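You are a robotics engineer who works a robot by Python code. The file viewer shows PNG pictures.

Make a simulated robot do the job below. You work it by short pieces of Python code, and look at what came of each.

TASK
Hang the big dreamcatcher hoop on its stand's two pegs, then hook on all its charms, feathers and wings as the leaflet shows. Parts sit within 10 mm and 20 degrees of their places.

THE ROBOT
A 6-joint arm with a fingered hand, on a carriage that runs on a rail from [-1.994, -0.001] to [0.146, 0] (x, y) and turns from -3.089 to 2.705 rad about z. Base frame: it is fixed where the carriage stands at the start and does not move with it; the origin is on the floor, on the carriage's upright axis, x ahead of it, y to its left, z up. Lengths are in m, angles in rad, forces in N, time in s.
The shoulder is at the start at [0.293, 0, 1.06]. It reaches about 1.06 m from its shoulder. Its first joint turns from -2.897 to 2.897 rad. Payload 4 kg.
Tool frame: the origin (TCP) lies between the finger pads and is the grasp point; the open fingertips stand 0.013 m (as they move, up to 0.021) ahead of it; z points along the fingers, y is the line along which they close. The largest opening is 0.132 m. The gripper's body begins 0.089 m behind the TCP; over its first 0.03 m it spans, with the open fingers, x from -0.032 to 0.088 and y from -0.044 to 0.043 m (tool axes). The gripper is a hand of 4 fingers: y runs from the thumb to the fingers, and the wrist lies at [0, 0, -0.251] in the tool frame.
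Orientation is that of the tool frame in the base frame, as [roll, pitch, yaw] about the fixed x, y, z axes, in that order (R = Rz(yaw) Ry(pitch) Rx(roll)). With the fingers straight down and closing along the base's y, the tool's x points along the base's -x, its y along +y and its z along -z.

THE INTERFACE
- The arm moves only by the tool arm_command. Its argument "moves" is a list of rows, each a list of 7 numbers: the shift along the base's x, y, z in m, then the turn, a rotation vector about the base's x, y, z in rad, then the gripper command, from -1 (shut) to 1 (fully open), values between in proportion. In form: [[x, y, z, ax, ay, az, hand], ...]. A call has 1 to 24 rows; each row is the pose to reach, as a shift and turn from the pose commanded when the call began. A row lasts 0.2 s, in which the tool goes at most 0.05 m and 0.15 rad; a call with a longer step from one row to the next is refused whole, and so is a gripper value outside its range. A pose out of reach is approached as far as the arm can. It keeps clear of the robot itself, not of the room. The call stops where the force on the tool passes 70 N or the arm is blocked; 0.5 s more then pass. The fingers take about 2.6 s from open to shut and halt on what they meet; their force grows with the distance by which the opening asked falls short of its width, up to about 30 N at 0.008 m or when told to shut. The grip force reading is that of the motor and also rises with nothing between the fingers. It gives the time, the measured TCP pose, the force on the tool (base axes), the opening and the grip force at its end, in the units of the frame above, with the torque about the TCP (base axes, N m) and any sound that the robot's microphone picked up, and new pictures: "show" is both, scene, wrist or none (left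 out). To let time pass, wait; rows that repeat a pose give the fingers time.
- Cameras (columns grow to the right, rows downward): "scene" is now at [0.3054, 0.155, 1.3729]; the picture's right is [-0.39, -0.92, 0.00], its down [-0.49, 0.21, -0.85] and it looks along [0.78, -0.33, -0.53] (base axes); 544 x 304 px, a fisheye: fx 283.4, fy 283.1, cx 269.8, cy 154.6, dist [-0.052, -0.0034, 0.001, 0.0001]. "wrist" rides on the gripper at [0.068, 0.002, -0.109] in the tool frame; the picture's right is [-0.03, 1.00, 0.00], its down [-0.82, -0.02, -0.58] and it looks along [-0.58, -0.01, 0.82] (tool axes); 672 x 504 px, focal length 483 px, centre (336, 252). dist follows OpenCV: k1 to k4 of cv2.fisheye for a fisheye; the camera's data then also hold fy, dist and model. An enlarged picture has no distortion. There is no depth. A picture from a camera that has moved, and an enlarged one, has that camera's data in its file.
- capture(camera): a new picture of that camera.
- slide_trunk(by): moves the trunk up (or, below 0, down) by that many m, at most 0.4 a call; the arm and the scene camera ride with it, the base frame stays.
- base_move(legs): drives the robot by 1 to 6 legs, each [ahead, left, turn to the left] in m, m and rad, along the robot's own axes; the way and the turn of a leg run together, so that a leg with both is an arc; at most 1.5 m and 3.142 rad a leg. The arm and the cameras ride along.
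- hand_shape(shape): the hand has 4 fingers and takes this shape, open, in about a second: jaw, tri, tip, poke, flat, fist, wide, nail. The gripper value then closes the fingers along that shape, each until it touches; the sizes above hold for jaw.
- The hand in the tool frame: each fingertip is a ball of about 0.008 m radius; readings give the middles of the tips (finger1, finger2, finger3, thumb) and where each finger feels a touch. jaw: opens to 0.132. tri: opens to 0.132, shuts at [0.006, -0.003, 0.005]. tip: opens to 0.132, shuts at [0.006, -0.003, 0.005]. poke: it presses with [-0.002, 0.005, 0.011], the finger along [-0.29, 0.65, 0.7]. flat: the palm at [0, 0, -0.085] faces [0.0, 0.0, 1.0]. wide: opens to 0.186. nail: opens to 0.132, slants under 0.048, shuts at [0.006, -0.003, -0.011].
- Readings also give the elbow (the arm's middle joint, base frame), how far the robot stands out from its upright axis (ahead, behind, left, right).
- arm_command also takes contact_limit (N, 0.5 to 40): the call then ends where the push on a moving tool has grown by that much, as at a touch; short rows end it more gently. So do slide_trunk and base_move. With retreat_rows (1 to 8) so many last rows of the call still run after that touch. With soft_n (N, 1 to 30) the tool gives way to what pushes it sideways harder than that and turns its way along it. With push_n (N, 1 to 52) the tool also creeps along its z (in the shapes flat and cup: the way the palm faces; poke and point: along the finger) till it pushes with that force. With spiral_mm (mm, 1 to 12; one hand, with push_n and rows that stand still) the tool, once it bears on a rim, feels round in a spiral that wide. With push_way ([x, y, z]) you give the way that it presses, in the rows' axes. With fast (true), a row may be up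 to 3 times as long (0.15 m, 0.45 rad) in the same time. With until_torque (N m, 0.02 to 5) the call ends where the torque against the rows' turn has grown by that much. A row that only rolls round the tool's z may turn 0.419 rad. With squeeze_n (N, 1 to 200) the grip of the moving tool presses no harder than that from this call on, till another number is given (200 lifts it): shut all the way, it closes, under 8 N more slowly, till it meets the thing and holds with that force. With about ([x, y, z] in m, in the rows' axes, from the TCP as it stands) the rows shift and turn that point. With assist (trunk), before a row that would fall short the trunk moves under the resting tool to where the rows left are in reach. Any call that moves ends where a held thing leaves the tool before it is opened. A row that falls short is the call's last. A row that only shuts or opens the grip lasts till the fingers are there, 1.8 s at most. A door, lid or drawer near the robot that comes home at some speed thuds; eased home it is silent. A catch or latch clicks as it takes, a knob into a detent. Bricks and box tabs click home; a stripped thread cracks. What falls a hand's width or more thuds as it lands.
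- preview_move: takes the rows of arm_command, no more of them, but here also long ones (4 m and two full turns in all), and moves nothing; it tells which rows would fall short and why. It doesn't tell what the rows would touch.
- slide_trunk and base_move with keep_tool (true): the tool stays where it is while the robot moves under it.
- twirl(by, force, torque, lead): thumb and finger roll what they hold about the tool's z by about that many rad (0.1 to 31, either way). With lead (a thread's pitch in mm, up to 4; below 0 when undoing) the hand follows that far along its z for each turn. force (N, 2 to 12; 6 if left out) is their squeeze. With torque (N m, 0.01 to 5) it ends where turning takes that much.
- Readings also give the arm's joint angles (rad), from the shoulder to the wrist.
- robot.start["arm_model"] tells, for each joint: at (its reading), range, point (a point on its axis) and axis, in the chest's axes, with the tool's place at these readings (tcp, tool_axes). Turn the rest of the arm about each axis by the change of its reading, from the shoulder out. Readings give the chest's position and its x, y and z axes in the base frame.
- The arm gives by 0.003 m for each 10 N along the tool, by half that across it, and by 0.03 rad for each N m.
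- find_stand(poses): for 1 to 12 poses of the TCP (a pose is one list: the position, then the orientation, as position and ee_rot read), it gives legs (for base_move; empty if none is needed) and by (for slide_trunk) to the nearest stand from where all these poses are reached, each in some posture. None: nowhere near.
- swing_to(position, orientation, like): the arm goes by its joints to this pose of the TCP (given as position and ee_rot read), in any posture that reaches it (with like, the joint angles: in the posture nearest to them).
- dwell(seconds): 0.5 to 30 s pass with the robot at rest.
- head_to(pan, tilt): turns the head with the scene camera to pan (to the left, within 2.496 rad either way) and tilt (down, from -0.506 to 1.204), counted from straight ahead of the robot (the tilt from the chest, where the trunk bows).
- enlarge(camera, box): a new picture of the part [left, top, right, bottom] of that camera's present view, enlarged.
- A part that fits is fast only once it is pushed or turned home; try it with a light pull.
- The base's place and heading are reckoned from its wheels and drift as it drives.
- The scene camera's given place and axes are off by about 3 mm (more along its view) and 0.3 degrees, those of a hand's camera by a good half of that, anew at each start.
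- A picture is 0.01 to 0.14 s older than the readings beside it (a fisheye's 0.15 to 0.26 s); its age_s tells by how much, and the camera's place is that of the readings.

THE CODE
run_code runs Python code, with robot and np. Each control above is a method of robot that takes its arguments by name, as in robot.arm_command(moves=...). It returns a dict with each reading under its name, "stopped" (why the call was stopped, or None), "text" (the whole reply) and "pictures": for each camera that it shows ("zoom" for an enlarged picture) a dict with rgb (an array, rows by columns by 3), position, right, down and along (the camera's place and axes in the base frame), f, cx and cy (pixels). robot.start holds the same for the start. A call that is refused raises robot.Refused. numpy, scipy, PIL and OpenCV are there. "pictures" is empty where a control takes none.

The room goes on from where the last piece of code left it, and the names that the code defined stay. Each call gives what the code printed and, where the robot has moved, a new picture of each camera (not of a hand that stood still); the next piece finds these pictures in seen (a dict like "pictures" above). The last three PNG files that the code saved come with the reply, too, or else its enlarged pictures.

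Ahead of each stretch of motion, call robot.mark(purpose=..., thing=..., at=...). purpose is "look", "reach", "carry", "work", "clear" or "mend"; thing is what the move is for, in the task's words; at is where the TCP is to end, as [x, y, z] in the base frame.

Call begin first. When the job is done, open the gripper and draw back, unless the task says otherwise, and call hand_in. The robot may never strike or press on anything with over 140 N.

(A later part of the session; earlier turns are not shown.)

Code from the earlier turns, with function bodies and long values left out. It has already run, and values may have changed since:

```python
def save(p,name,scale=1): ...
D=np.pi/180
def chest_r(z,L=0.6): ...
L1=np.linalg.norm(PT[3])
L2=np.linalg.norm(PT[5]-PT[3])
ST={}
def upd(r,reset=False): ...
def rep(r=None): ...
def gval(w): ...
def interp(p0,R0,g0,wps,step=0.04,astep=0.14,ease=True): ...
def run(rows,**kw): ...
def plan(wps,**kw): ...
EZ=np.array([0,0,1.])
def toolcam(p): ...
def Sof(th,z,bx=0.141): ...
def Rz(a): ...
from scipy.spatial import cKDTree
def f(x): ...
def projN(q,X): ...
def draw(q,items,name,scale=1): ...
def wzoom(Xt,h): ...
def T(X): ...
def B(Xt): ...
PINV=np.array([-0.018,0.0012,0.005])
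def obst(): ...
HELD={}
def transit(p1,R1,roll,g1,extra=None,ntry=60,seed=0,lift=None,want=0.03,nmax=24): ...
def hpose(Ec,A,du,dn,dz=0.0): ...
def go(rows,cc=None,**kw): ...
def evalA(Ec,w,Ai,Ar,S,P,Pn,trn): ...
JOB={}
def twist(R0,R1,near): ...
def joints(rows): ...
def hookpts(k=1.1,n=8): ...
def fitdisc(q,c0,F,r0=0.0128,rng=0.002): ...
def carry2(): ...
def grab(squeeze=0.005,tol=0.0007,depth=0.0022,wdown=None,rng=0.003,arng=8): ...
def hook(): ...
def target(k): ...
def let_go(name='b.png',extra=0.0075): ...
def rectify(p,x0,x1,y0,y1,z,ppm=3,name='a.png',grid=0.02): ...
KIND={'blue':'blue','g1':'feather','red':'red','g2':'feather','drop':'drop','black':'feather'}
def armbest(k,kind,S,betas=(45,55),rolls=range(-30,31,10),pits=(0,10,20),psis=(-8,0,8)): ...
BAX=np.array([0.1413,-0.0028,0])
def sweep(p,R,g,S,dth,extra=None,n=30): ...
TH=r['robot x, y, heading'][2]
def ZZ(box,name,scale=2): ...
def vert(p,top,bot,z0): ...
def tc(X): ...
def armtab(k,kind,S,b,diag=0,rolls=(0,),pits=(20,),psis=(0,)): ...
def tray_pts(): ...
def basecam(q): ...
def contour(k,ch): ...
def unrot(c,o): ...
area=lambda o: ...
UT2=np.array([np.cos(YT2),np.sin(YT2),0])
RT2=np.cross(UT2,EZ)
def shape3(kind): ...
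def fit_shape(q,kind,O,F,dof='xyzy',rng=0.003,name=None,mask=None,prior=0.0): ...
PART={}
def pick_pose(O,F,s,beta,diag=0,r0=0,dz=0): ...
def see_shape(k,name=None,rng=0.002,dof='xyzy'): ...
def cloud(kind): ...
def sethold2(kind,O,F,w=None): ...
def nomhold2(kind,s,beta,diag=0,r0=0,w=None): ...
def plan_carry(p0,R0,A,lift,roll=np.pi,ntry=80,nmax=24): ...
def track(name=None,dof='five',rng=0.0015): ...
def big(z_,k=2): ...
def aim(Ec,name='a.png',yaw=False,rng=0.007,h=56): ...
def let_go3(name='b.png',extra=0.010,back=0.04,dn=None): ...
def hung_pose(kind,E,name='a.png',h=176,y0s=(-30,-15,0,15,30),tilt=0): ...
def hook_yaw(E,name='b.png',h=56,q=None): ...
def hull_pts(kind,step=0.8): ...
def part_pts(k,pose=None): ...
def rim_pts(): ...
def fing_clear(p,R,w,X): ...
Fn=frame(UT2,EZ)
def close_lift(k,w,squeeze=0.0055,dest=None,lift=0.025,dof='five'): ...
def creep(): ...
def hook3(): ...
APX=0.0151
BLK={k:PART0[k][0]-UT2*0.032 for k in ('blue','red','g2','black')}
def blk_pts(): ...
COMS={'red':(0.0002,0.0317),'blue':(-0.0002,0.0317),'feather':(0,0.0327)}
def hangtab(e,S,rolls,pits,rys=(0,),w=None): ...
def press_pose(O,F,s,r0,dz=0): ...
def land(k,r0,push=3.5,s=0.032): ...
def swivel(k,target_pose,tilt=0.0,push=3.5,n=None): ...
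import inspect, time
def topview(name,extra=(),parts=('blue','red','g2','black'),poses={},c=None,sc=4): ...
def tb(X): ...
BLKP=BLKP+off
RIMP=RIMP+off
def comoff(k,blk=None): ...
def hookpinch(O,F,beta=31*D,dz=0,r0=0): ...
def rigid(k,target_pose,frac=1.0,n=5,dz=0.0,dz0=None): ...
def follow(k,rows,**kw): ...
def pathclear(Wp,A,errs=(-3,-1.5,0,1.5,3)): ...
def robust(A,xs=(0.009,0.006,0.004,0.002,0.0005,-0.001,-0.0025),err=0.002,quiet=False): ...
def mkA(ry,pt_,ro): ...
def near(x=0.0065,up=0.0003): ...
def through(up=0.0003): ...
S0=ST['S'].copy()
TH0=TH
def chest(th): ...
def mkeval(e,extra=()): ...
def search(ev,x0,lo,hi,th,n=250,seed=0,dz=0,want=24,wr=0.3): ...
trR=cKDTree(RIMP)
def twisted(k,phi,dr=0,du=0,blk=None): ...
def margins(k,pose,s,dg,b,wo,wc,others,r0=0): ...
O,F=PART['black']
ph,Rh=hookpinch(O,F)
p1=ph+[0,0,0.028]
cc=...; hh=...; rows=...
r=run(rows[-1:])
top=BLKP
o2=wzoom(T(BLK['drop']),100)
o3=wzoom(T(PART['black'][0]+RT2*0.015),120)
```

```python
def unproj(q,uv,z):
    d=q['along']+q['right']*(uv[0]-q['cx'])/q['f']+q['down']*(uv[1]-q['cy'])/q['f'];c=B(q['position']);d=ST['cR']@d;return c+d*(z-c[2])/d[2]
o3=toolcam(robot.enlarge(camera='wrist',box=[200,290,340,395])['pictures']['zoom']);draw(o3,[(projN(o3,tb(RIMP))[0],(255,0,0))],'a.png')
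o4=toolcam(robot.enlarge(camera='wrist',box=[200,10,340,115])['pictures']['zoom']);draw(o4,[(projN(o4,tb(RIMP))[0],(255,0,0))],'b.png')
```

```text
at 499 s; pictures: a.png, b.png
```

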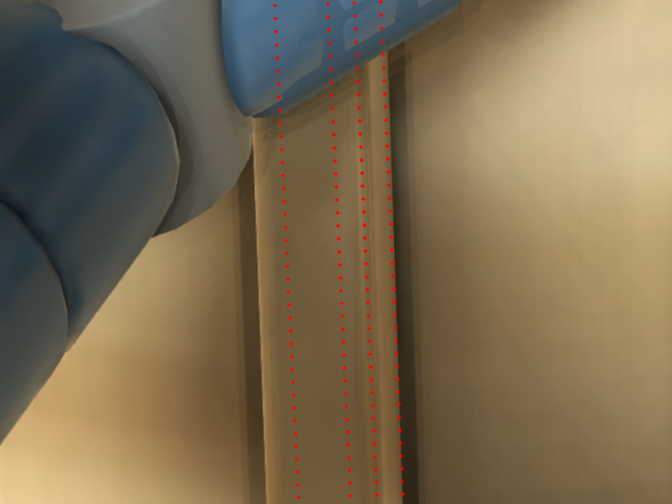

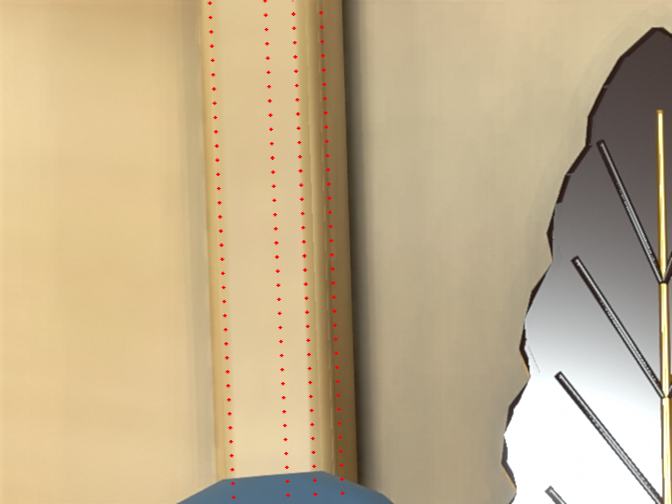

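```python
far=((RIMP-BLK['black'])@RT2)>0;RIMP[far]+=RT2*0.0012
sh=-UT2*0.0025+RT2*0.0006;m_=np.linalg.norm(BLKP-BLK['drop'],axis=1)<0.02;BLKP[m_]+=sh;BLK['drop']=BLK['drop']+sh
O,F=PART['black'];ph,Rh=hookpinch(O,F,r0=-0.0005)
rows=plan([(ph+[0,0,0.007],Rh,gval(0.0125),0.006)]);rows+=[rows[-1]]
r=run(rows);rep();print(r['fingertips'])
q,s=see_shape('black','a.png',0.002);comoff('black')
def hookview(k,name='b.png'):
    qh=wzoom(PINV,80);O,F=PART[k];hk=O+(hookpts()+[0,APX,0])@F.T;draw(qh,[(projN(qh,tb(hk))[0],(0,0,255)),(projN(qh,[PINV])[0],(255,255,0))],name)
hookview('black')
O,F=PART['black'];ph,Rh=hookpinch(np.r_[O[:2],0.8225],F,r0=-0.0005);print(fing_clear(ph,Rh,0.009,RIMP))
```

```text
t 500.7 stop None p [0.8259, -0.512, 0.8414] F [-0.2, -0.1, -0.6] w 0.0115 gf 0.2 
  q [0.068, 1.225, 0.0, 1.094, -0.375, 1.262, -2.112] chest [0.3452, -0.1095, 1.177] elbow [0.6966, -0.3275, 1.2823] base [0.1408, 0.0015, -0.491]
[[0.0181, 0.0139, 0.0057], [-0.0185, 0.013, 0.0044], [-0.0177, -0.0139, 0.0045], [0.0176, -0.0139, 0.0049]]
black at [ 0.8288 -0.5106  0.8236] change (r,u,n,.,.,yaw) [ 0.3 -0.1  1.1  0.   0.   0.3] score 0.57 | pinch in part (r,s,n) [-0.6 -8.9  6.9]
black COM off block r 1.1 u -2.5 z 0.8236, twist -0.1
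[34.0858 29.6593  1.1463 14.5926]
at 501 s; pictures: scene, wrist, a.png, b.png
```

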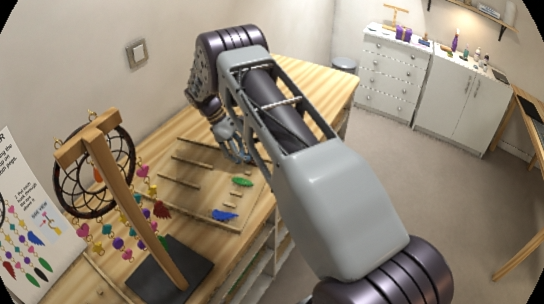

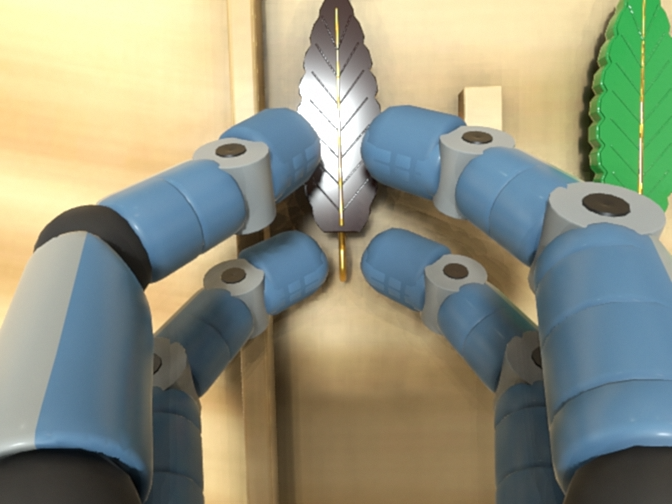

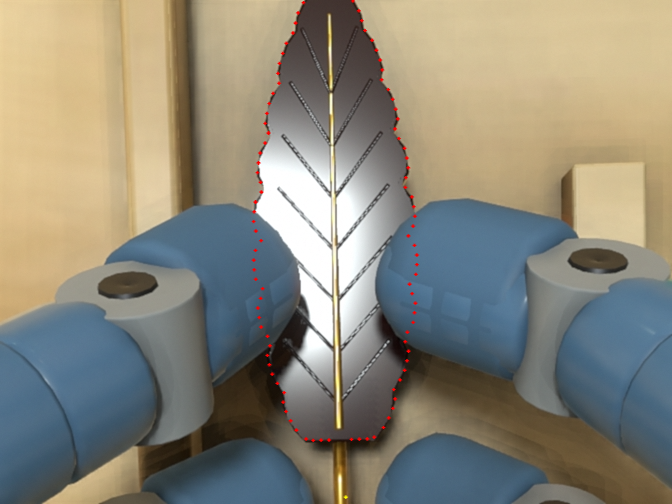

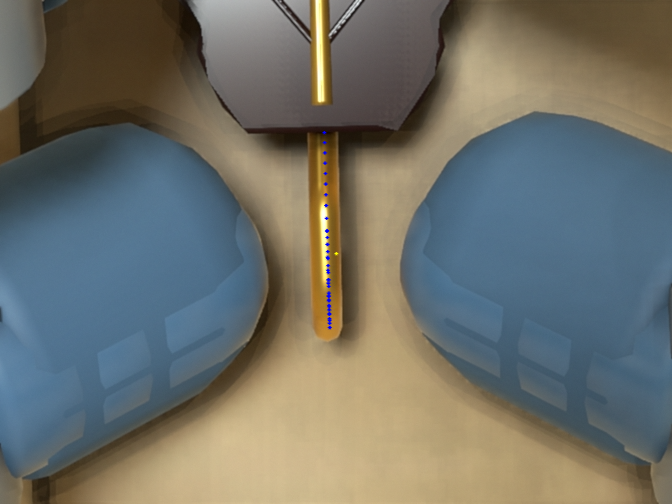

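```python
O,F=PART['black'];ph,Rh=hookpinch(np.r_[O[:2],0.8231],F,r0=-0.0002);p0=ST['cp'].copy();print(ph-p0)
rows=[(p0*0.6+ph*0.4,Rh,gval(0.0125)),(p0*0.25+ph*0.75,Rh,gval(0.008)),(ph,Rh,gval(0.008)),(ph,Rh,gval(0.004)),(ph,Rh,-1.),(ph,Rh,-1.),(ph,Rh,-1.)]
print([round(float(fing_clear(p,R,(g+1)*0.066,RIMP).min()),1) for p,R,g in rows])
r=run(rows,squeeze_n=5);rep();print(r['fingertips'],r.get('touch'))
q,s=see_shape('black','a.png',0.002,'plane');comoff('black');hookview('black')
o2=wzoom(T(BLK['drop']),100);draw(o2,[(projN(o2,tb(BLKP))[0],(255,0,0))],'c.png')
```

```text
[ 0.0001 -0.0005 -0.0064]
[3.0, 2.9, 1.7, 3.1, 4.6, 4.6, 4.6]
t 502.9 stop None p [0.8264, -0.5128, 0.8354] F [0.1, 0.4, -0.5] w 0.0 gf 4.6 
  q [0.068, 1.236, 0.0, 1.087, -0.38, 1.255, -2.117] chest [0.3452, -0.1095, 1.177] elbow [0.6958, -0.3288, 1.2802] base [0.1408, 0.0015, -0.491]
[[0.018, 0.0064, 0.0041], [-0.0178, 0.0062, 0.0055], [-0.0175, -0.0048, 0.0033], [0.0188, -0.0053, 0.0055]] [None, [-0.0182, 0.0016, 0.0043], [-0.0192, -0.0004, 0.0028], None]
black at [ 0.83   -0.5101  0.8236] change (r,u,n,.,.,yaw) [-0.1  1.2  0.   0.   0.   0.4] score 0.53 | pinch in part (r,s,n) [ 0.1 -7.7  0.5]
black COM off block r 1.0 u -1.3 z 0.8236, twist 0.3
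at 503 s; pictures: scene, wrist, a.png, b.png, c.png
```

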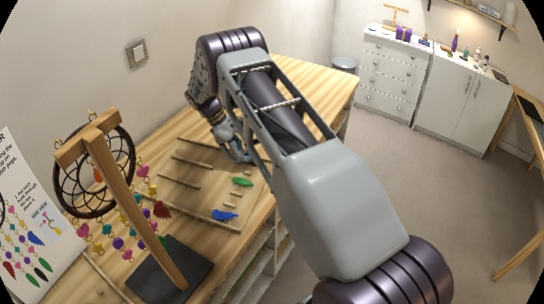

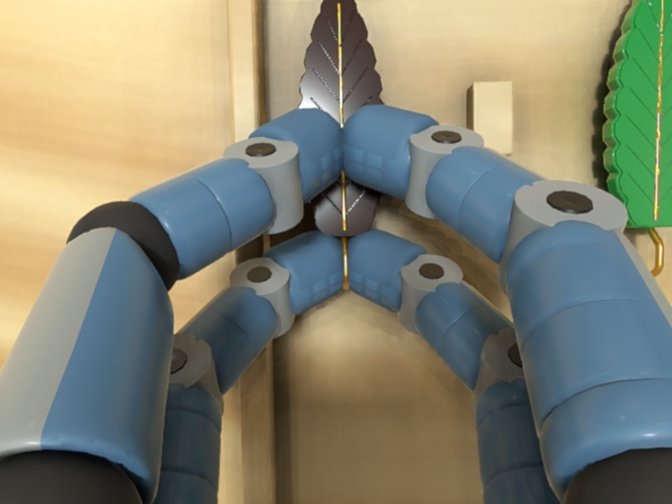

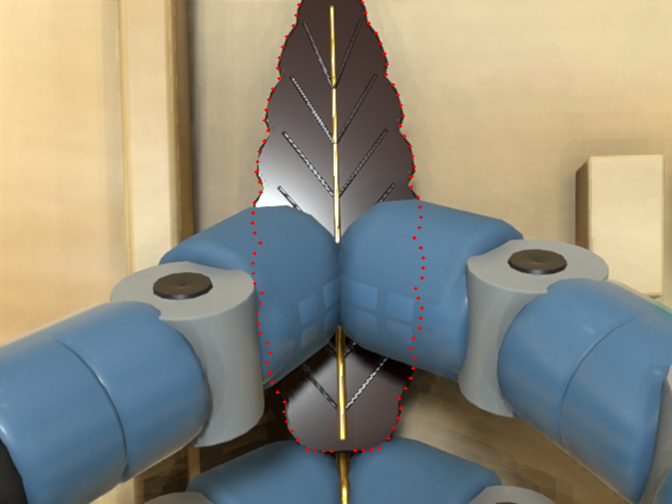

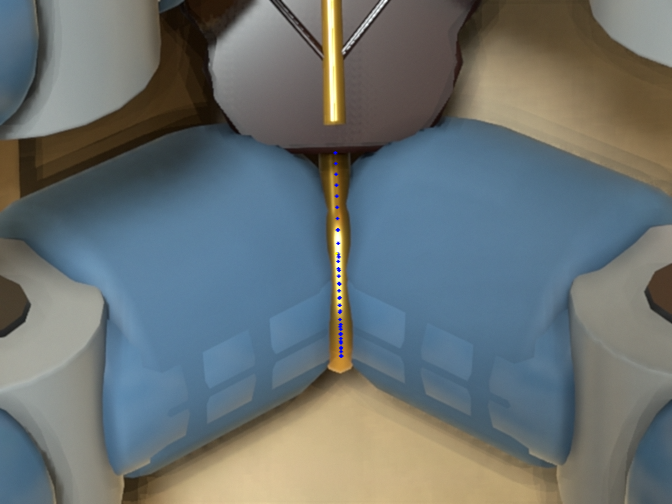

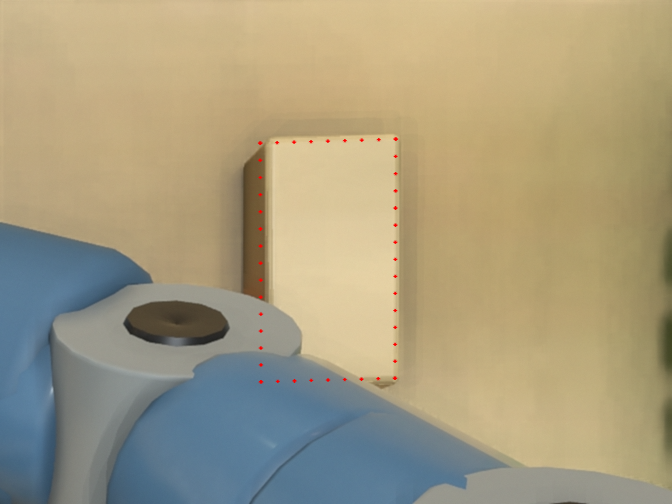

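```python
qa=wzoom(T(PART['black'][0]-PART['black'][1][:,1]*0.03),176);O_,F_,x_,s_=fit_shape(qa,'feather',T(PART['black'][0]),ST['cR'].T@PART['black'][1],'full',0.001);print('full fit before',x_.round(1),s_)
TG=twisted('black',-13,0.0013,0.0,'drop');robot.mark(purpose='carry',thing='black feather',at=list(map(float,hookpinch(*TG)[0])))
p0,R0=ST['cp'].copy(),ST['cR'].copy();Z0=p0[2]
r=follow('black',[(p0+[0,0,d_]-RT2*d_*0.2,R0,-1.) for d_ in (0.002,0.006,0.010,0.010)]);rep();print(r['fingertips'],r.get('touch'))
time.sleep(0.4);qb=wzoom(T(PART['black'][0]-PART['black'][1][:,1]*0.03),176);O_,F_,x_,s_=fit_shape(qb,'feather',T(PART['black'][0]),ST['cR'].T@PART['black'][1],'full',0.001,'a.png');print('full fit after',x_.round(1),s_)
save(qa,'b.png');save(qb,'c.png')
```

```text
full fit before [ 0.  -0.   0.3  0.9 -0.7  0. ] 0.5337853513972413
t 504.0 stop None p [0.8265, -0.5098, 0.8448] F [0.5, -0.6, -0.2] w 0.0 gf 5.1 
  q [0.065, 1.211, 0.0, 1.112, -0.379, 1.255, -2.114] chest [0.3452, -0.1095, 1.177] elbow [0.6943, -0.3252, 1.2891] base [0.1408, 0.0015, -0.491]
[[0.018, 0.0064, 0.0041], [-0.0178, 0.0062, 0.0055], [-0.0178, -0.0044, 0.0053], [0.0188, -0.0053, 0.0055]] [None, [-0.0186, 0.0013, 0.0044], [-0.0184, 0.0009, 0.0039], None]
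full fit after [-0.2  0.4 -2.   4.1  1.4 -0.1] 0.5815469452378871
at 504 s; pictures: scene, wrist, a.png, b.png, c.png
```

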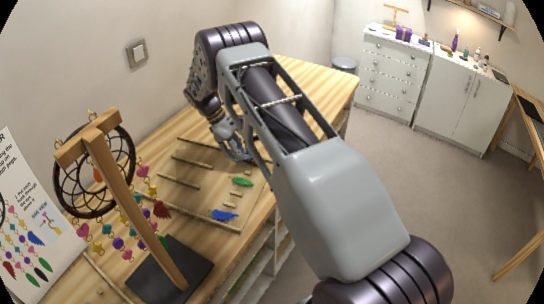

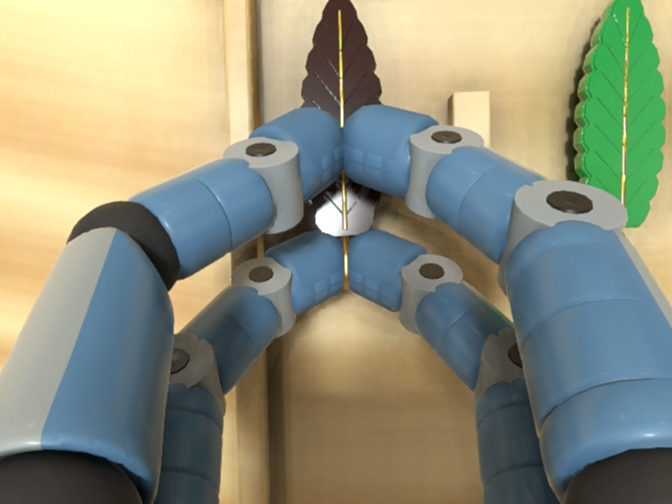

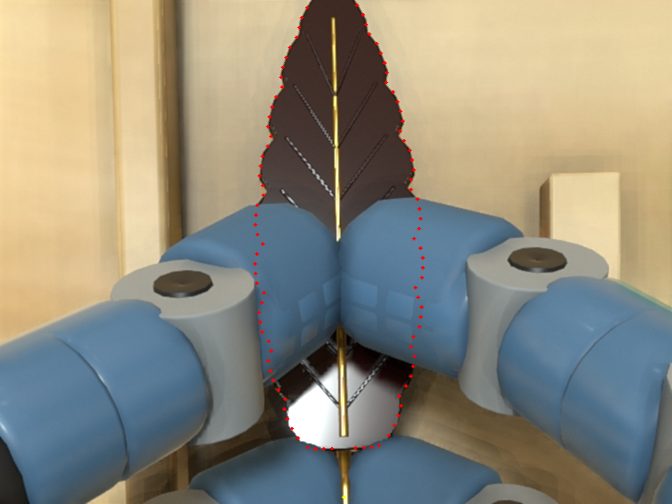

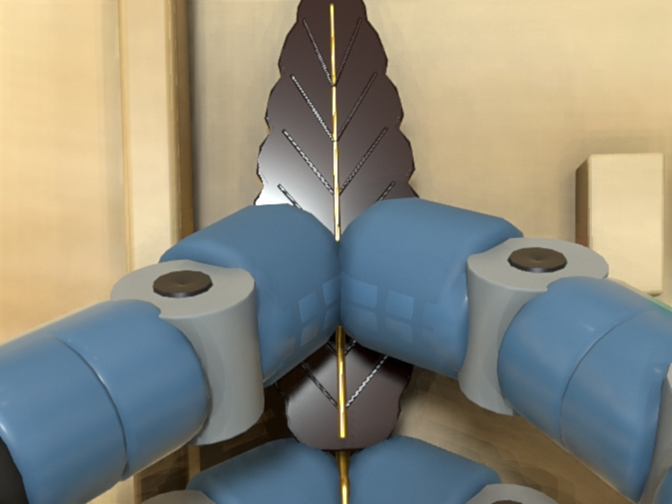

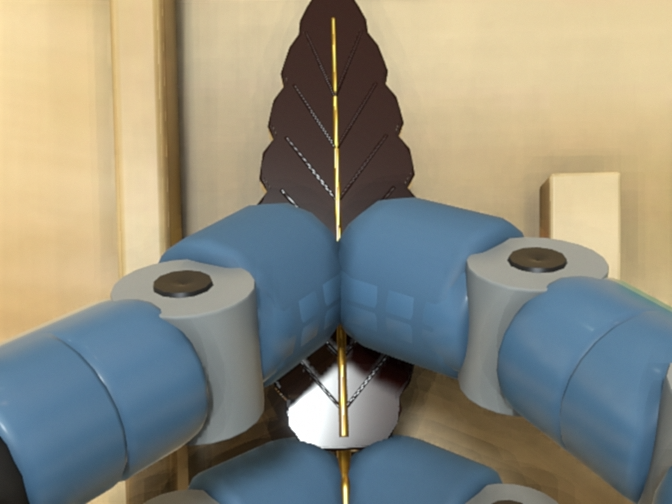

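```python
rows=rigid('black',TG,1.0,5,0.0)
rows=[(p+[0,0,d_],R,g) for (p,R,g),d_ in zip(rows,(0.003,0.005,0.005,0.004,0.002))];pe,Re,_=rows[-1]
rows+=[(np.r_[pe[:2],Z0+0.007],Re,-1.),(np.r_[pe[:2],Z0+0.003],Re,-1.),(np.r_[pe[:2],Z0+0.003],Re,-1.)]
print([round(float(fing_clear(p,R,0.0,part_pts('g2')).min()),1) for p,R,g in rows])
r=follow('black',rows);rep();print(r['fingertips'],r.get('touch'))
q,s=see_shape('black','a.png',0.002,'pitch');comoff('black','drop')
o2=wzoom(T(BLK['black']),100);draw(o2,[(projN(o2,tb(BLKP))[0],(255,0,0))],'c.png')
```

```text
[52.3, 48.6, 44.3, 39.0, 31.9, 28.5, 26.0, 26.0]
t 505.7 stop None p [0.817, -0.4747, 0.8401] F [-0.2, -0.8, -1.0] w 0.0 gf 4.9 
  q [0.063, 1.208, 0.0, 1.143, -0.269, 1.285, -1.941] chest [0.3453, -0.1095, 1.177] elbow [0.6958, -0.326, 1.2894] base [0.1408, 0.0015, -0.491]
[[0.018, 0.0064, 0.0041], [-0.0178, 0.0062, 0.0055], [-0.0178, -0.0044, 0.0053], [0.0188, -0.0053, 0.0055]] [None, [-0.0188, 0.0015, 0.0032], [-0.0193, -0.0009, 0.0035], None]
black at [ 0.8211 -0.4746  0.8298] change (r,u,n,.,.,yaw) [-0.2  0.3  0.   7.4  0.   0. ] score 0.55 | pinch in part (r,s,n) [ 0.4 -7.1 -3.7]
black COM off block r 1.1 u 0.4 z 0.8256, twist -13.0
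at 506 s; pictures: scene, wrist, a.png, c.png
```

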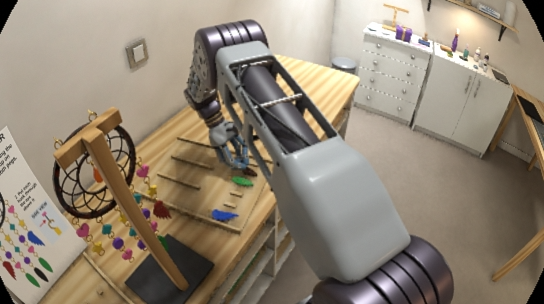

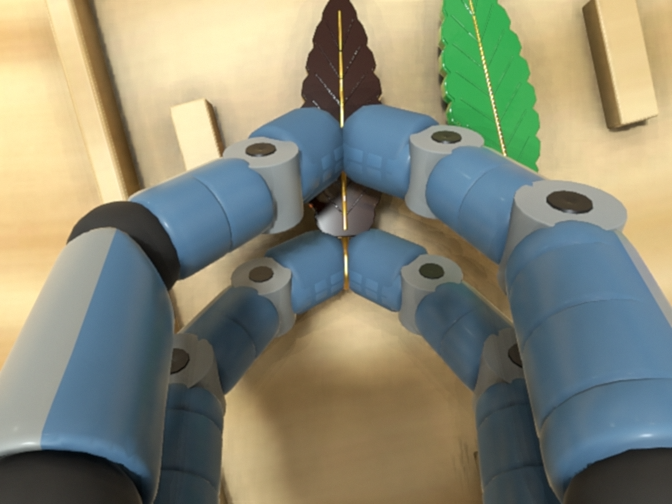

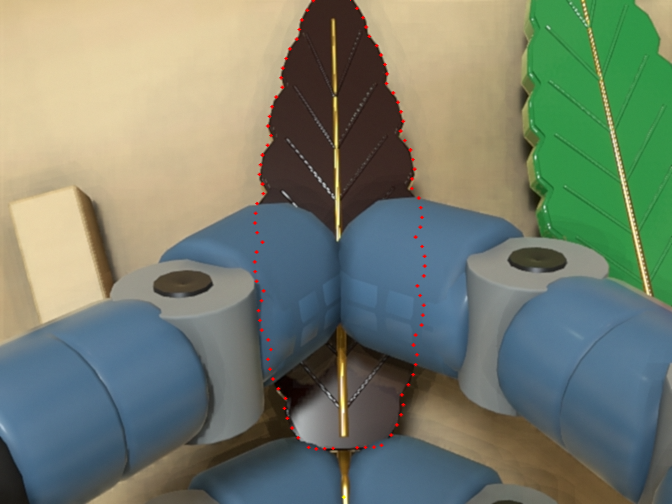

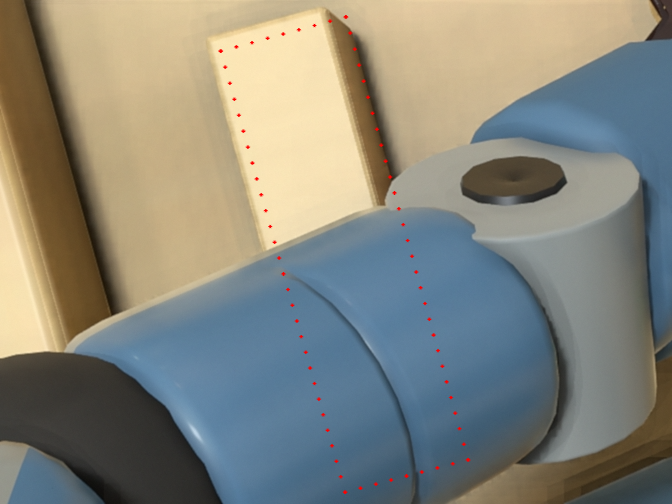

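```python
for b,dg in ((38,10),(42,10),(46,10),(42,4)):
    nomhold2('feather',0.0225,b*D,dg*D,0,0.0248);print('beta',b,'diag',dg);hangtab('b3',chest(0.0)+EZ*0.13,rolls=(-15,-8,0),pits=(12,16,20),rys=(6,12))
```

```text
beta 38 diag 10
b3 arm/fingers/body mm; rows roll, cols pitch (12, 16, 20) res yaw (6, 12)
  -15  20/-3.3/ 7  28/-0.2/ 7 |  25/-1.2/ 7  32/ 1.9/ 7 |  29/ 0.9/ 7  35/ 4.0/ 7
   -8  17/-1.8/ 7  24/ 0.8/ 7 |  22/ 0.2/ 7  28/ 3.0/ 7 |  26/ 2.2/ 7  31/ 5.1/ 7
    0  15/ 1.1/ 7  20/ 3.1/ 7 |  21/ 2.7/ 7  24/ 5.0/ 7 |  25/ 4.4/ 7  27/ 6.9/ 7
beta 42 diag 10
b3 arm/fingers/body mm; rows roll, cols pitch (12, 16, 20) res yaw (6, 12)
  -15  26/-3.3/ 7  33/-0.2/ 7 |  29/-1.2/ 7  33/ 1.9/ 7 |  31/ 0.9/ 7  28/ 4.0/ 7
   -8  22/-1.8/ 7  28/ 0.8/ 7 |  26/ 0.2/ 7  31/ 3.0/ 7 |  26/ 2.2/ 7  29/ 5.1/ 7
    0  20/ 1.1/ 7  24/ 3.1/ 7 |  24/ 2.7/ 7  27/ 5.0/ 7 |  22/ 4.4/ 7  23/ 6.9/ 7
beta 46 diag 10
b3 arm/fingers/body mm; rows roll, cols pitch (12, 16, 20) res yaw (6, 12)
  -15  30/-3.3/ 7  30/-0.2/ 7 |  30/-1.2/ 7  25/ 1.9/ 7 |  24/ 0.9/ 7  19/ 4.0/ 7
   -8  26/-1.8/ 7  31/ 0.8/ 7 |  25/ 0.2/ 7  26/ 3.0/ 7 |  21/ 2.2/ 7  21/ 5.1/ 7
    0  24/ 1.1/ 7  26/ 3.1/ 7 |  21/ 2.7/ 7  22/ 5.0/ 7 |  16/ 4.4/ 7  17/ 6.9/ 7
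beta 42 diag 4
b3 arm/fingers/body mm; rows roll, cols pitch (12, 16, 20) res yaw (6, 12)
  -15  23/-2.9/ 7  28/ 0.3/ 7 |  26/-0.6/ 7  31/ 2.4/ 7 |  26/ 1.6/ 7  29/ 4.6/ 7
   -8  20/-1.9/ 7  24/ 0.9/ 7 |  24/ 0.3/ 7  27/ 3.2/ 7 |  22/ 2.6/ 7  24/ 5.5/ 7
    0  20/ 1.4/ 7  21/ 3.5/ 7 |  24/ 3.0/ 7  25/ 5.4/ 7 |  22/ 4.9/ 7  21/ 7.4/ 7
at 506 s; pictures: none, as the robot has not moved
```

```python
pe,Re=ST['cp'].copy(),ST['cR'].copy();p0=np.r_[pe[:2],Z0-0.0013];R0=Re
O,F=PART['black'];yw=np.arctan2(F[1,1],F[0,1]);F=Rz(yw-11.1*D)@Fn;O=np.r_[O[:2],0.8228];PART['black']=(O,F)
BB,DG,SS=39.5*D,9*D,0.0225
pg,Rg=pick_pose(O,F,SS,BB,DG,0,0.0)
pa,Ra=pick_pose(O,F,-0.006,34*D,3*D,0,0.008);pb,Rb=pick_pose(O,F,0.010,37.5*D,7*D,0,0.009)
rows=[(p0*0.5+pe*0.5,R0,-1.),(p0,R0,-1.),(p0,R0,-1.),(p0,R0,gval(0.006)),(p0+F[:,1]*0.001,R0,gval(0.014)),(p0*0.6+pa*0.4+F[:,1]*0.002,R0,gval(0.022)),(pa,Ra,gval(0.031))]
rows+=interp(*rows[-1],[(pb,Rb,gval(0.031),0.01),(pg+[0,0,0.006],Rg,gval(0.031),0.007)]);rows+=[rows[-1]]
for nm,X in (('black',part_pts('black')[:-20]),('g2',part_pts('g2')),('blocks',BLKP)):
    print(nm,[round(float(fing_clear(p,R,(g+1)*0.066,X).min()),1) for p,R,g in rows])
r=run(rows[:3]);robot.mark(purpose='reach',thing='black feather',at=list(map(float,pg)))
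r=run(rows[3:]);rep();print(r['fingertips'],r.get('touch'))
q,s=see_shape('black','a.png',0.003,'xyzy');comoff('black','drop')
q,s=see_shape('g2','b.png',0.002,'plane');comoff('g2')
```

```text
black [0.1, -0.0, -0.0, 1.4, 4.7, 8.1, 10.1, 7.2, 5.3, 3.6, 2.7, 2.7]
g2 [24.7, 23.4, 23.4, 21.1, 18.3, 17.7, 19.5, 16.1, 12.6, 9.4, 6.5, 6.5]
blocks [15.6, 13.6, 13.6, 12.5, 10.2, 9.1, 6.7, 5.9, 7.6, 7.3, 7.1, 7.1]
t 508.9 stop None p [0.7888, -0.4744, 0.8439] F [-0.4, -0.5, 0.5] w 0.0321 gf 0.1 
  q [0.094, 1.269, 0.0, 1.056, -0.248, 1.47, -1.855] chest [0.3452, -0.1094, 1.177] elbow [0.6942, -0.3384, 1.2649] base [0.1408, 0.0016, -0.491]
[[0.0177, 0.0227, 0.0051], [-0.0181, 0.0242, 0.0051], [-0.0178, -0.0231, 0.0051], [0.017, -0.0239, 0.0046]] None
black at [ 0.8206 -0.4733  0.8226] change (r,u,n,.,.,yaw) [-1.2 -0.5 -0.2  0.   0.   0.2] score 0.84 | pinch in part (r,s,n) [ 1.3 22.   6.2]
black COM off block r -0.2 u -0.1 z 0.8226, twist -12.8
g2 at [ 0.8117 -0.4216  0.8226] change (r,u,n,.,.,yaw) [-0.7 -0.3  0.   0.   0.  -0.2] score 0.40 | pinch in part (r,s,n) [49.  22.6  6.2]
g2 COM off block r -0.2 u -2.2 z 0.8226, twist -0.4
at 509 s; pictures: scene, wrist, a.png, b.png
```

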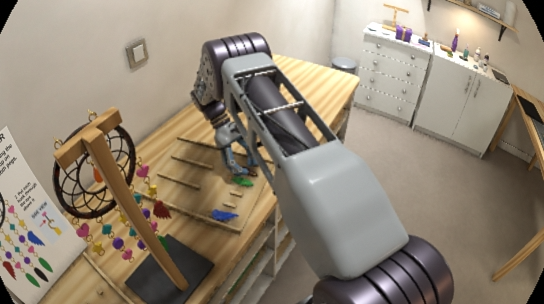

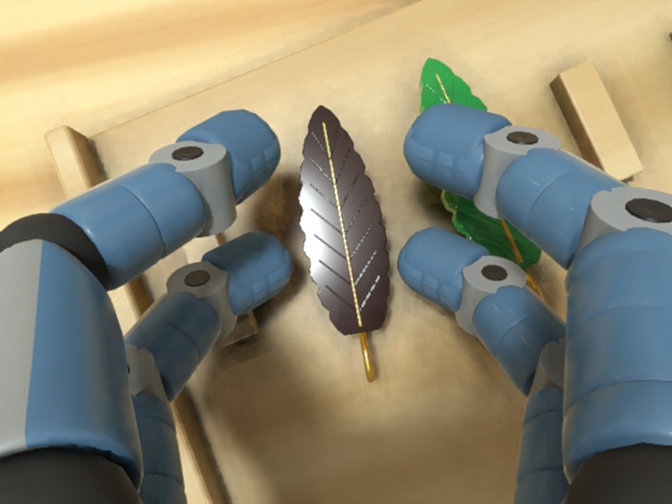

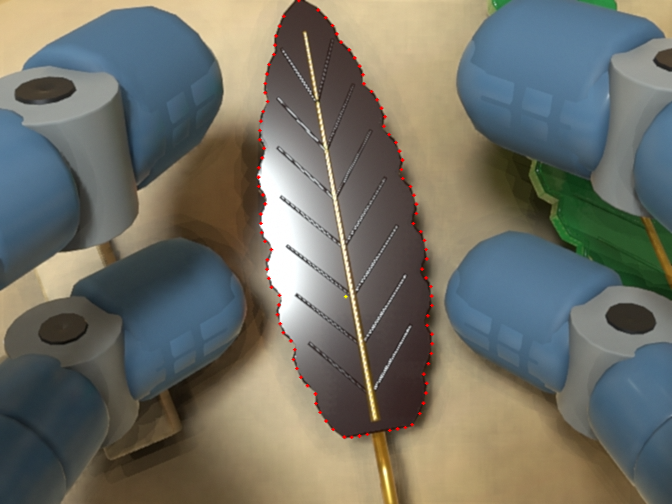

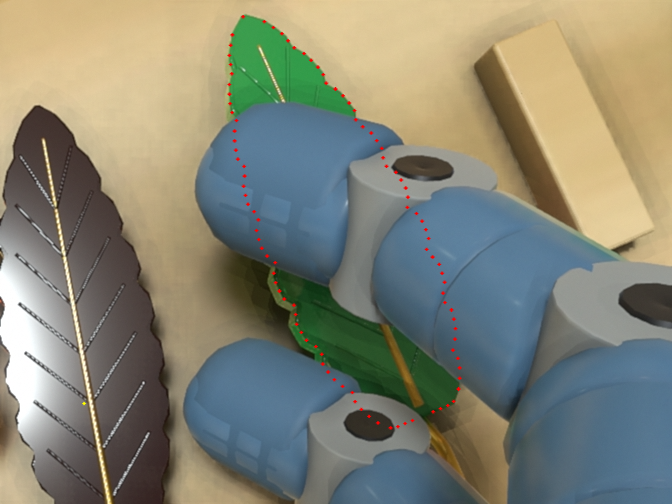

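```python
O,F=PART['black'];O=np.r_[O[:2],0.8228];pg,Rg=pick_pose(O,F,SS+0.0003,BB,DG,0,0.0)
print([round(float(fing_clear(pg,Rg,0.032,X).min()),1) for X in (part_pts('black'),part_pts('g2'),BLKP)])
target('b3');nomhold2('feather',SS,42*D,DG,0,0.0248);P=obst()
for dl in ([0,0,0.025],[-0.02,0.02,0.04],[-0.03,0.03,0.06]):
  for dth in (0.491,0.55):
    o,pe_=sweep(pg+dl+EZ*0.13,Rg,gval(0.02),ST['S']+EZ*0.13,dth,HELD['pts']);print(dl,dth,o.round(3),pe_)
A=mkA(11,16,-6);print(hpose(JOB['Ec'],A,0.003,0.018)[0])
```

```text
[2.9, 3.2, 2.8]
[0, 0, 0.025] 0.491 [0.045 0.067 0.046 0.085 0.093] [ 0.9319 -0.1119  0.9931]
[0, 0, 0.025] 0.55 [0.045 0.067 0.046 0.049 0.093] [ 0.937  -0.0651  0.9931]
[-0.02, 0.02, 0.04] 0.491 [0.073 0.101 0.067 0.101 0.065] [ 0.9048 -0.1037  1.0081]
[-0.02, 0.02, 0.04] 0.55 [0.073 0.101 0.067 0.074 0.065] [ 0.9095 -0.0585  1.0081]
[-0.03, 0.03, 0.06] 0.491 [0.092 0.126 0.082 0.109 0.05 ] [ 0.8913 -0.0996  1.0281]
[-0.03, 0.03, 0.06] 0.55 [0.092 0.126 0.082 0.091 0.051] [ 0.8957 -0.0552  1.0281]
[ 0.8375 -0.0625  0.9052]
at 509 s; pictures: none, as the robot has not moved
```

```python
rows=plan([(pg,Rg,ST['g'],0.003)]);rows+=[rows[-1]]
r=run(rows);rep();print(r['fingertips'],r.get('touch'))
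q,s=see_shape('black','a.png',0.002,'xyzy');comoff('black','drop')
```

```text
t 509.9 stop None p [0.786, -0.4729, 0.8365] F [-0.9, -0.4, 0.6] w 0.0321 gf 0.0 
  q [0.093, 1.276, 0.0, 1.061, -0.248, 1.459, -1.852] chest [0.3453, -0.1095, 1.177] elbow [0.6942, -0.3369, 1.2638] base [0.1408, 0.0015, -0.491]
[[0.0177, 0.0227, 0.0051], [-0.0181, 0.0242, 0.0051], [-0.0178, -0.0231, 0.0051], [0.017, -0.0239, 0.0046]] None
black at [ 0.822  -0.4739  0.8225] change (r,u,n,.,.,yaw) [ 0.6  1.5 -0.1  0.   0.   0.2] score 0.85 | pinch in part (r,s,n) [-0.6 24.3  0.3]
black COM off block r 0.7 u 1.2 z 0.8225, twist -12.6
at 510 s; pictures: scene, wrist, a.png
```

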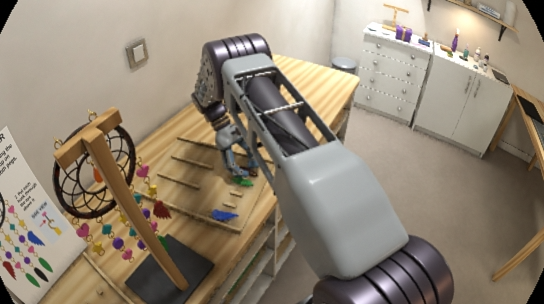

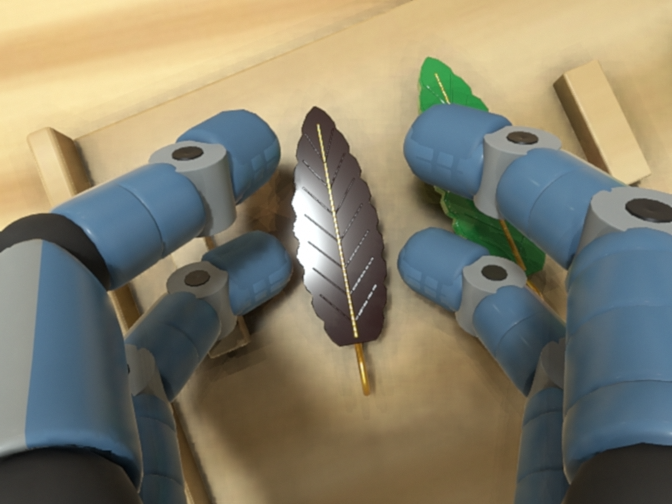

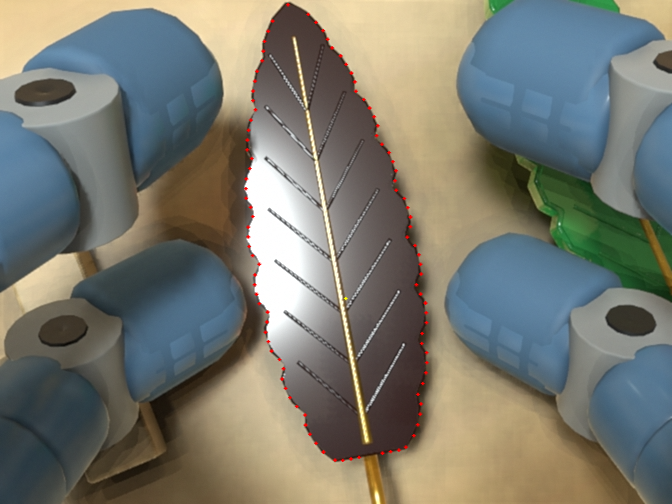

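```python
ok=close_lift('black',0.0255,squeeze=0.006,dest=[0.8375,-0.0625,0.905]);print(ok);rep()
Fh_=HELD['F'];print('diag',np.arcsin(Fh_[1,1])/D,'roll',np.arcsin(Fh_[1,2])/D)
```

```text
[None, [-0.0178, 0.014, 0.0059], [-0.0178, -0.0129, 0.0076], None] [0.017, 0.0199, -0.0186, -0.018] 0.1
black at [ 0.8212 -0.4736  0.8225] change (r,u,n,.,.,yaw) [-0.8 -0.8  0.   0.   0.  -1.2] score 0.78 | pinch in part (r,s,n) [ 0.2 23.5  0.3]
[None, [-0.0184, 0.0135, 0.0062], [-0.0175, -0.0134, 0.0056], None]
held: change [ 0.2  0.3  0.1  2.1  0.  -0.9] score 0.84 | pinch (r,s,n) [-0.1 23.7  0.2] beta 41.6
True
t 513.3 stop None p [0.7878, -0.4724, 0.8624] F [-0.6, -0.3, 0.0] w 0.0198 gf 0.1 
  q [0.091, 1.227, 0.0, 1.093, -0.246, 1.475, -1.854] chest [0.3452, -0.1095, 1.177] elbow [0.6905, -0.3382, 1.2818] base [0.1408, 0.0015, -0.491]
diag 7.07930416368225 roll -0.27445284120024305
at 513 s; pictures: scene, wrist, a.png, c.png
```

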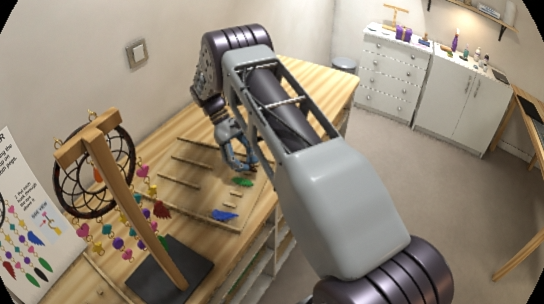

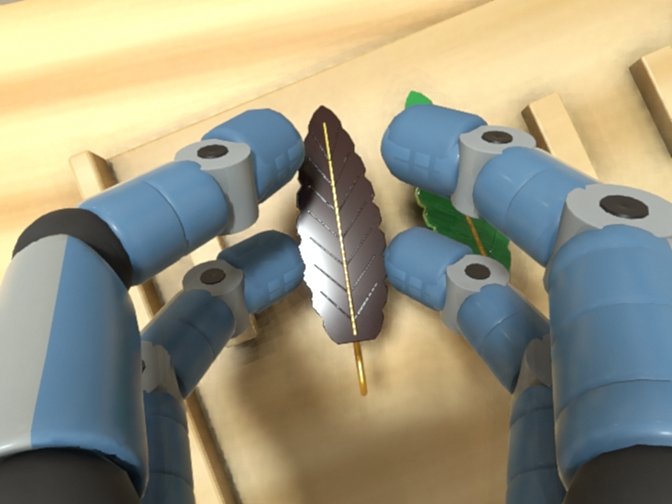

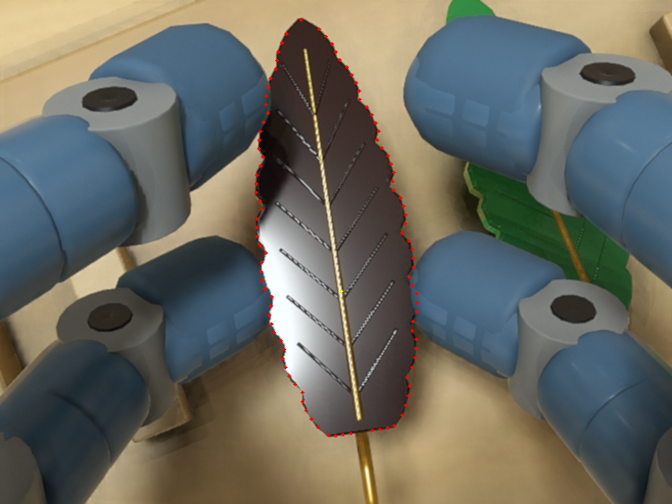

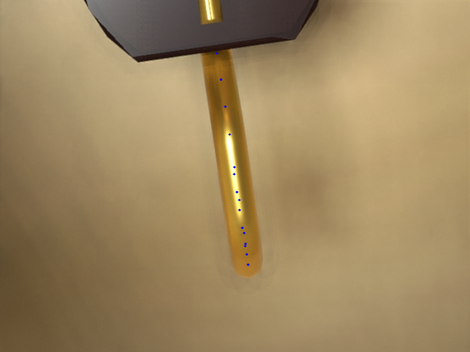

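```python
r=robot.slide_trunk(by=0.13);upd(r,True);rep();print(r.get('touch'));print(r['text'][-420:])
P=obst();o,pe_=sweep(ST['cp'],ST['cR'],ST['g'],ST['S'],0.491,HELD['pts']);print(o.round(3),pe_)
```

```text
t 515.4 stop None p [0.7404, -0.4483, 0.9901] F [-1.0, 0.7, 0.6] w 0.0195 gf 0.1 
  q [0.082, 1.531, 0.0, 0.415, -0.255, 1.845, -1.936] chest [0.2339, -0.0498, 1.3061] elbow [0.5916, -0.2806, 1.2863] base [0.1409, 0.0015, -0.491]
[None, [-0.0187, 0.0123, 0.0067], [-0.0167, -0.0131, 0.006], None]
06], -]
joint angles: [0.082, 1.531, 0.0, 0.415, -0.255, 1.845, -1.936]
elbow: [0.5916, -0.2806, 1.2863]
trunk travel left (down, up): [-0.623, 0.006]
robot x, y, heading: [0.1409, 0.0015, -0.491]
stands out: [0.95, 2.148, 0.243, 1.227]
chest position: [0.2339, -0.0498, 1.3061]
chest axes: [[0.8828, -0.4698, 0.0], [0.4698, 0.8828, 0.0], [0.0, 0.0, 1.0]]
head pan, tilt: [-0.55, 0.75]
the hand was carried 0.053 m aside
[ 0.032  0.    -0.052  0.099  0.041] [ 0.8797 -0.1132  0.9901]
at 516 s; pictures: scene, wrist
```

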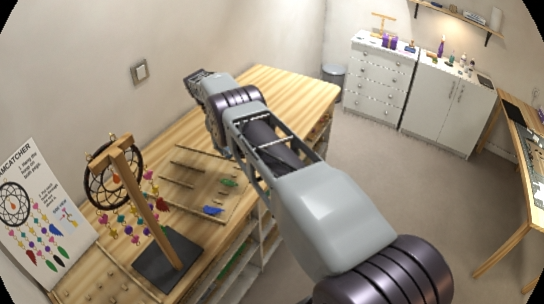

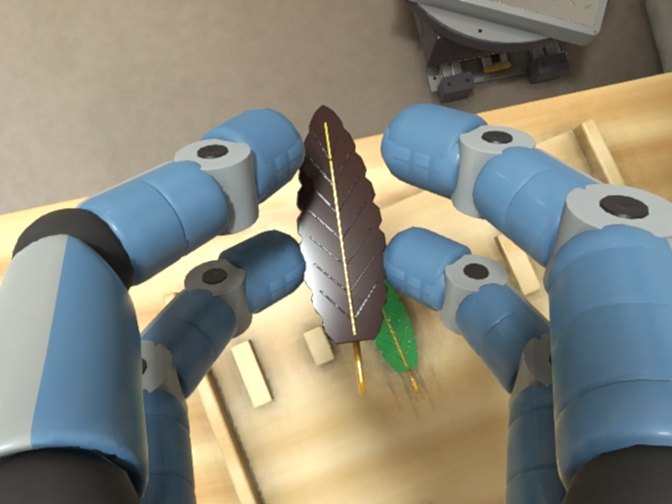

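```python
pts_=np.array([[0.293,1.06],[np.linalg.norm((S0-BAX)[:2]),1.177],[np.linalg.norm((ST['S']-BAX)[:2]),ST['S'][2]]]);print(pts_)
M_=np.c_[2*pts_,np.ones(3)];cx_,cz_,k_=np.linalg.solve(M_,(pts_**2).sum(1));Rr_=np.sqrt(k_+cx_**2+cz_**2);print(cx_,cz_,Rr_)
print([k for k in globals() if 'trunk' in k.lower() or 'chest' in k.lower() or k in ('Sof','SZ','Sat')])
ang0=np.arctan2(*(S0-BAX)[[1,0]])-TH0
def chest2(th,z):
    rad=cx_+np.sqrt(Rr_**2-(z-cz_)**2);return BAX+np.array([rad*np.cos(th+ang0),rad*np.sin(th+ang0),z])
HK=dict(HELD)
def search2(e,th,z,x0,lo,hi,n=150,want=28,wr=0.3,extra=(),seed=0):
    target(e);Ec=JOB['Ec'].copy();P=np.concatenate([obst()]+list(extra));Pn=P[np.linalg.norm(P-Ec,axis=1)<0.2];trn=cKDTree(Pn);Pa=P[(P[:,0]<1.2)&(P[:,1]<0.385)];Pa=Pa[(Pa[:,2]>1.24)|(np.arange(len(Pa))%3==0)]
    rs=np.random.RandomState(seed);lo,hi=np.array(lo,float),np.array(hi,float);S=chest2(th,z)
    def sc(x):
        A=mkA(*x);v=evalA(Ec,HELD['w'],A,A,S,Pa,Pn,trn)
        if v is None: return -99,v
        return min(v[0]*1e3,want)+3*min(v[1]*1e3,2.0)+min(v[2]*1e3,4)-0.25*max(0,abs(x[1])-14)-wr*abs(x[2])-0.3*abs(x[0]),v
    x=np.array(x0,float);b=sc(x)
    for i in range(n):
        y=np.clip(x+rs.randn(3)*(hi-lo)*0.2*(1-0.8*i/n)*(rs.rand(3)<0.7),lo,hi);c=sc(y)
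        if c[0]>b[0]: x,b=y,c
    print('th',th,'z',z,'ry,pitch,roll',x.round(1),'gaps',None if b[1] is None else (np.array(b[1][:3])*1e3).round(1),'score %.1f'%b[0]);return x
for z in (1.06,1.12,1.177,1.22,1.26,1.306):
    for th in (0.15,0.35): search2('b3',th,z,(10,16,-25),(0,5,-50),(11,22,0))
```

```text
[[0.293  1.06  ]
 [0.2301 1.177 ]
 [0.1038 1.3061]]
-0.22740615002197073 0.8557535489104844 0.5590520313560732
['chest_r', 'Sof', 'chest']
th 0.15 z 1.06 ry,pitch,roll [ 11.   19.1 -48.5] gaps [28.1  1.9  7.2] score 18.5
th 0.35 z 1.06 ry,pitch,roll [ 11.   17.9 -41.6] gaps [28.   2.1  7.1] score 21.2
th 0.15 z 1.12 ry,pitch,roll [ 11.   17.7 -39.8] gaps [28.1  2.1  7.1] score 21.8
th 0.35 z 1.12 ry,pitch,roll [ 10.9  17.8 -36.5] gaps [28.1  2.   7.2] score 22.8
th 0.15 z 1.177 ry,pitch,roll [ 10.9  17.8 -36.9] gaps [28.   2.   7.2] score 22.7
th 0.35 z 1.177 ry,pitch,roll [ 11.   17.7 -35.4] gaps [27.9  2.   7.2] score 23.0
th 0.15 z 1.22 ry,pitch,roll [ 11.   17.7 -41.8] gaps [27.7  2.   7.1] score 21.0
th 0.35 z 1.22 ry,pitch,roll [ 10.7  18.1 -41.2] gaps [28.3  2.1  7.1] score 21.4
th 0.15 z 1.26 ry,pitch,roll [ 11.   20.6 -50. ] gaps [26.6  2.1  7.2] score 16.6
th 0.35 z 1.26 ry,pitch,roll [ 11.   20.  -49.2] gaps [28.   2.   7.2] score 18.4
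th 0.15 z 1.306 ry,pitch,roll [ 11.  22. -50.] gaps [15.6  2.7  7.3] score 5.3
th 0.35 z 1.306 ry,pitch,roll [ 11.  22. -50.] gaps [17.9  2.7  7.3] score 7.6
at 516 s; pictures: none, as the robot has not moved
```

```python
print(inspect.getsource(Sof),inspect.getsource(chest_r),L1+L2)
for th,z in ((0.2,1.15),(0.2,1.177),(0.3,1.16)):
    print(th,z);hangtab('b3',chest2(th,z),rolls=(-38,-32,-26,-20),pits=(14,17,20),rys=(6,12))
P=obst()
for z in (1.15,1.177):
    o,pe_=sweep(ST['cp'],ST['cR'],ST['g'],chest2(TH,z),0.691,HELD['pts']);print(z,o.round(3),pe_)
```

```text
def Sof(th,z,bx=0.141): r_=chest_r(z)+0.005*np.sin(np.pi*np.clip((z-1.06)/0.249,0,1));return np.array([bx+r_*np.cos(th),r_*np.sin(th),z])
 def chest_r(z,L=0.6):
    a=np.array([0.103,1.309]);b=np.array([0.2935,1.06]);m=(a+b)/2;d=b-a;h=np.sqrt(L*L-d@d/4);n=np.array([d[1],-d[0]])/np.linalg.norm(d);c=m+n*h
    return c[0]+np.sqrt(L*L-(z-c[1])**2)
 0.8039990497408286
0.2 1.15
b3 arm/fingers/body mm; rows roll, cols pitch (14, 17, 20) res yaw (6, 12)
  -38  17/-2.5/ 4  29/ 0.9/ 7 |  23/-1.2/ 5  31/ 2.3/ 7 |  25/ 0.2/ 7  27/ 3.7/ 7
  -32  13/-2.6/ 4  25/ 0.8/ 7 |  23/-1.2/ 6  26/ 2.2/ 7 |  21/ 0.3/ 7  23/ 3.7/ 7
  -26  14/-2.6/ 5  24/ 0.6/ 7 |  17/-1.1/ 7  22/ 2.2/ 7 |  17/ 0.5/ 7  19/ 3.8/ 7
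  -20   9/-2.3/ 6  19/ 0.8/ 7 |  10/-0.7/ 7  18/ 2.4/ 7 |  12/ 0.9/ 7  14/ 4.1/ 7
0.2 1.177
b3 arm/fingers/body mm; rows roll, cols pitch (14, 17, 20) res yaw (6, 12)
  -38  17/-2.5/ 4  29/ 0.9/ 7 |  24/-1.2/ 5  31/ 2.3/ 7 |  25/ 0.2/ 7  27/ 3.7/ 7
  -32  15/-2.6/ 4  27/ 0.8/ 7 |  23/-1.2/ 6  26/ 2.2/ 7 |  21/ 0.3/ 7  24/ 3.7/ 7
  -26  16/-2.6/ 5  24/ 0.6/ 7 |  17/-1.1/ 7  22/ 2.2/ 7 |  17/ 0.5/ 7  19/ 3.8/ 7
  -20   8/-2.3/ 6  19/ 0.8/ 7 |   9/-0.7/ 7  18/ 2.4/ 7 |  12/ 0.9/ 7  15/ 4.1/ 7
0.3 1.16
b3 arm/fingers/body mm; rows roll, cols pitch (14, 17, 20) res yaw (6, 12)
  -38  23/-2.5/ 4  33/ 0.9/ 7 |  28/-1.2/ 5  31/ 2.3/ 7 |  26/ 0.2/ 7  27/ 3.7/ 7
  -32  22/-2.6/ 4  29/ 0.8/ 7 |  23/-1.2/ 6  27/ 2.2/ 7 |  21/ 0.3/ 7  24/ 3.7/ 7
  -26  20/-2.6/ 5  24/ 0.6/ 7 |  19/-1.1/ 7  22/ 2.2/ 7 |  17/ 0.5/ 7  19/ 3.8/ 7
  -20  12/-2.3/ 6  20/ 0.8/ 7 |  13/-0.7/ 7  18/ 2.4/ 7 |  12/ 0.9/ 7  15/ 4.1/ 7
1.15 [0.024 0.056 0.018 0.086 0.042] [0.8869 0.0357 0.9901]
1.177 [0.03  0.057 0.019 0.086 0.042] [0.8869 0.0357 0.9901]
at 516 s; pictures: none, as the robot has not moved
```

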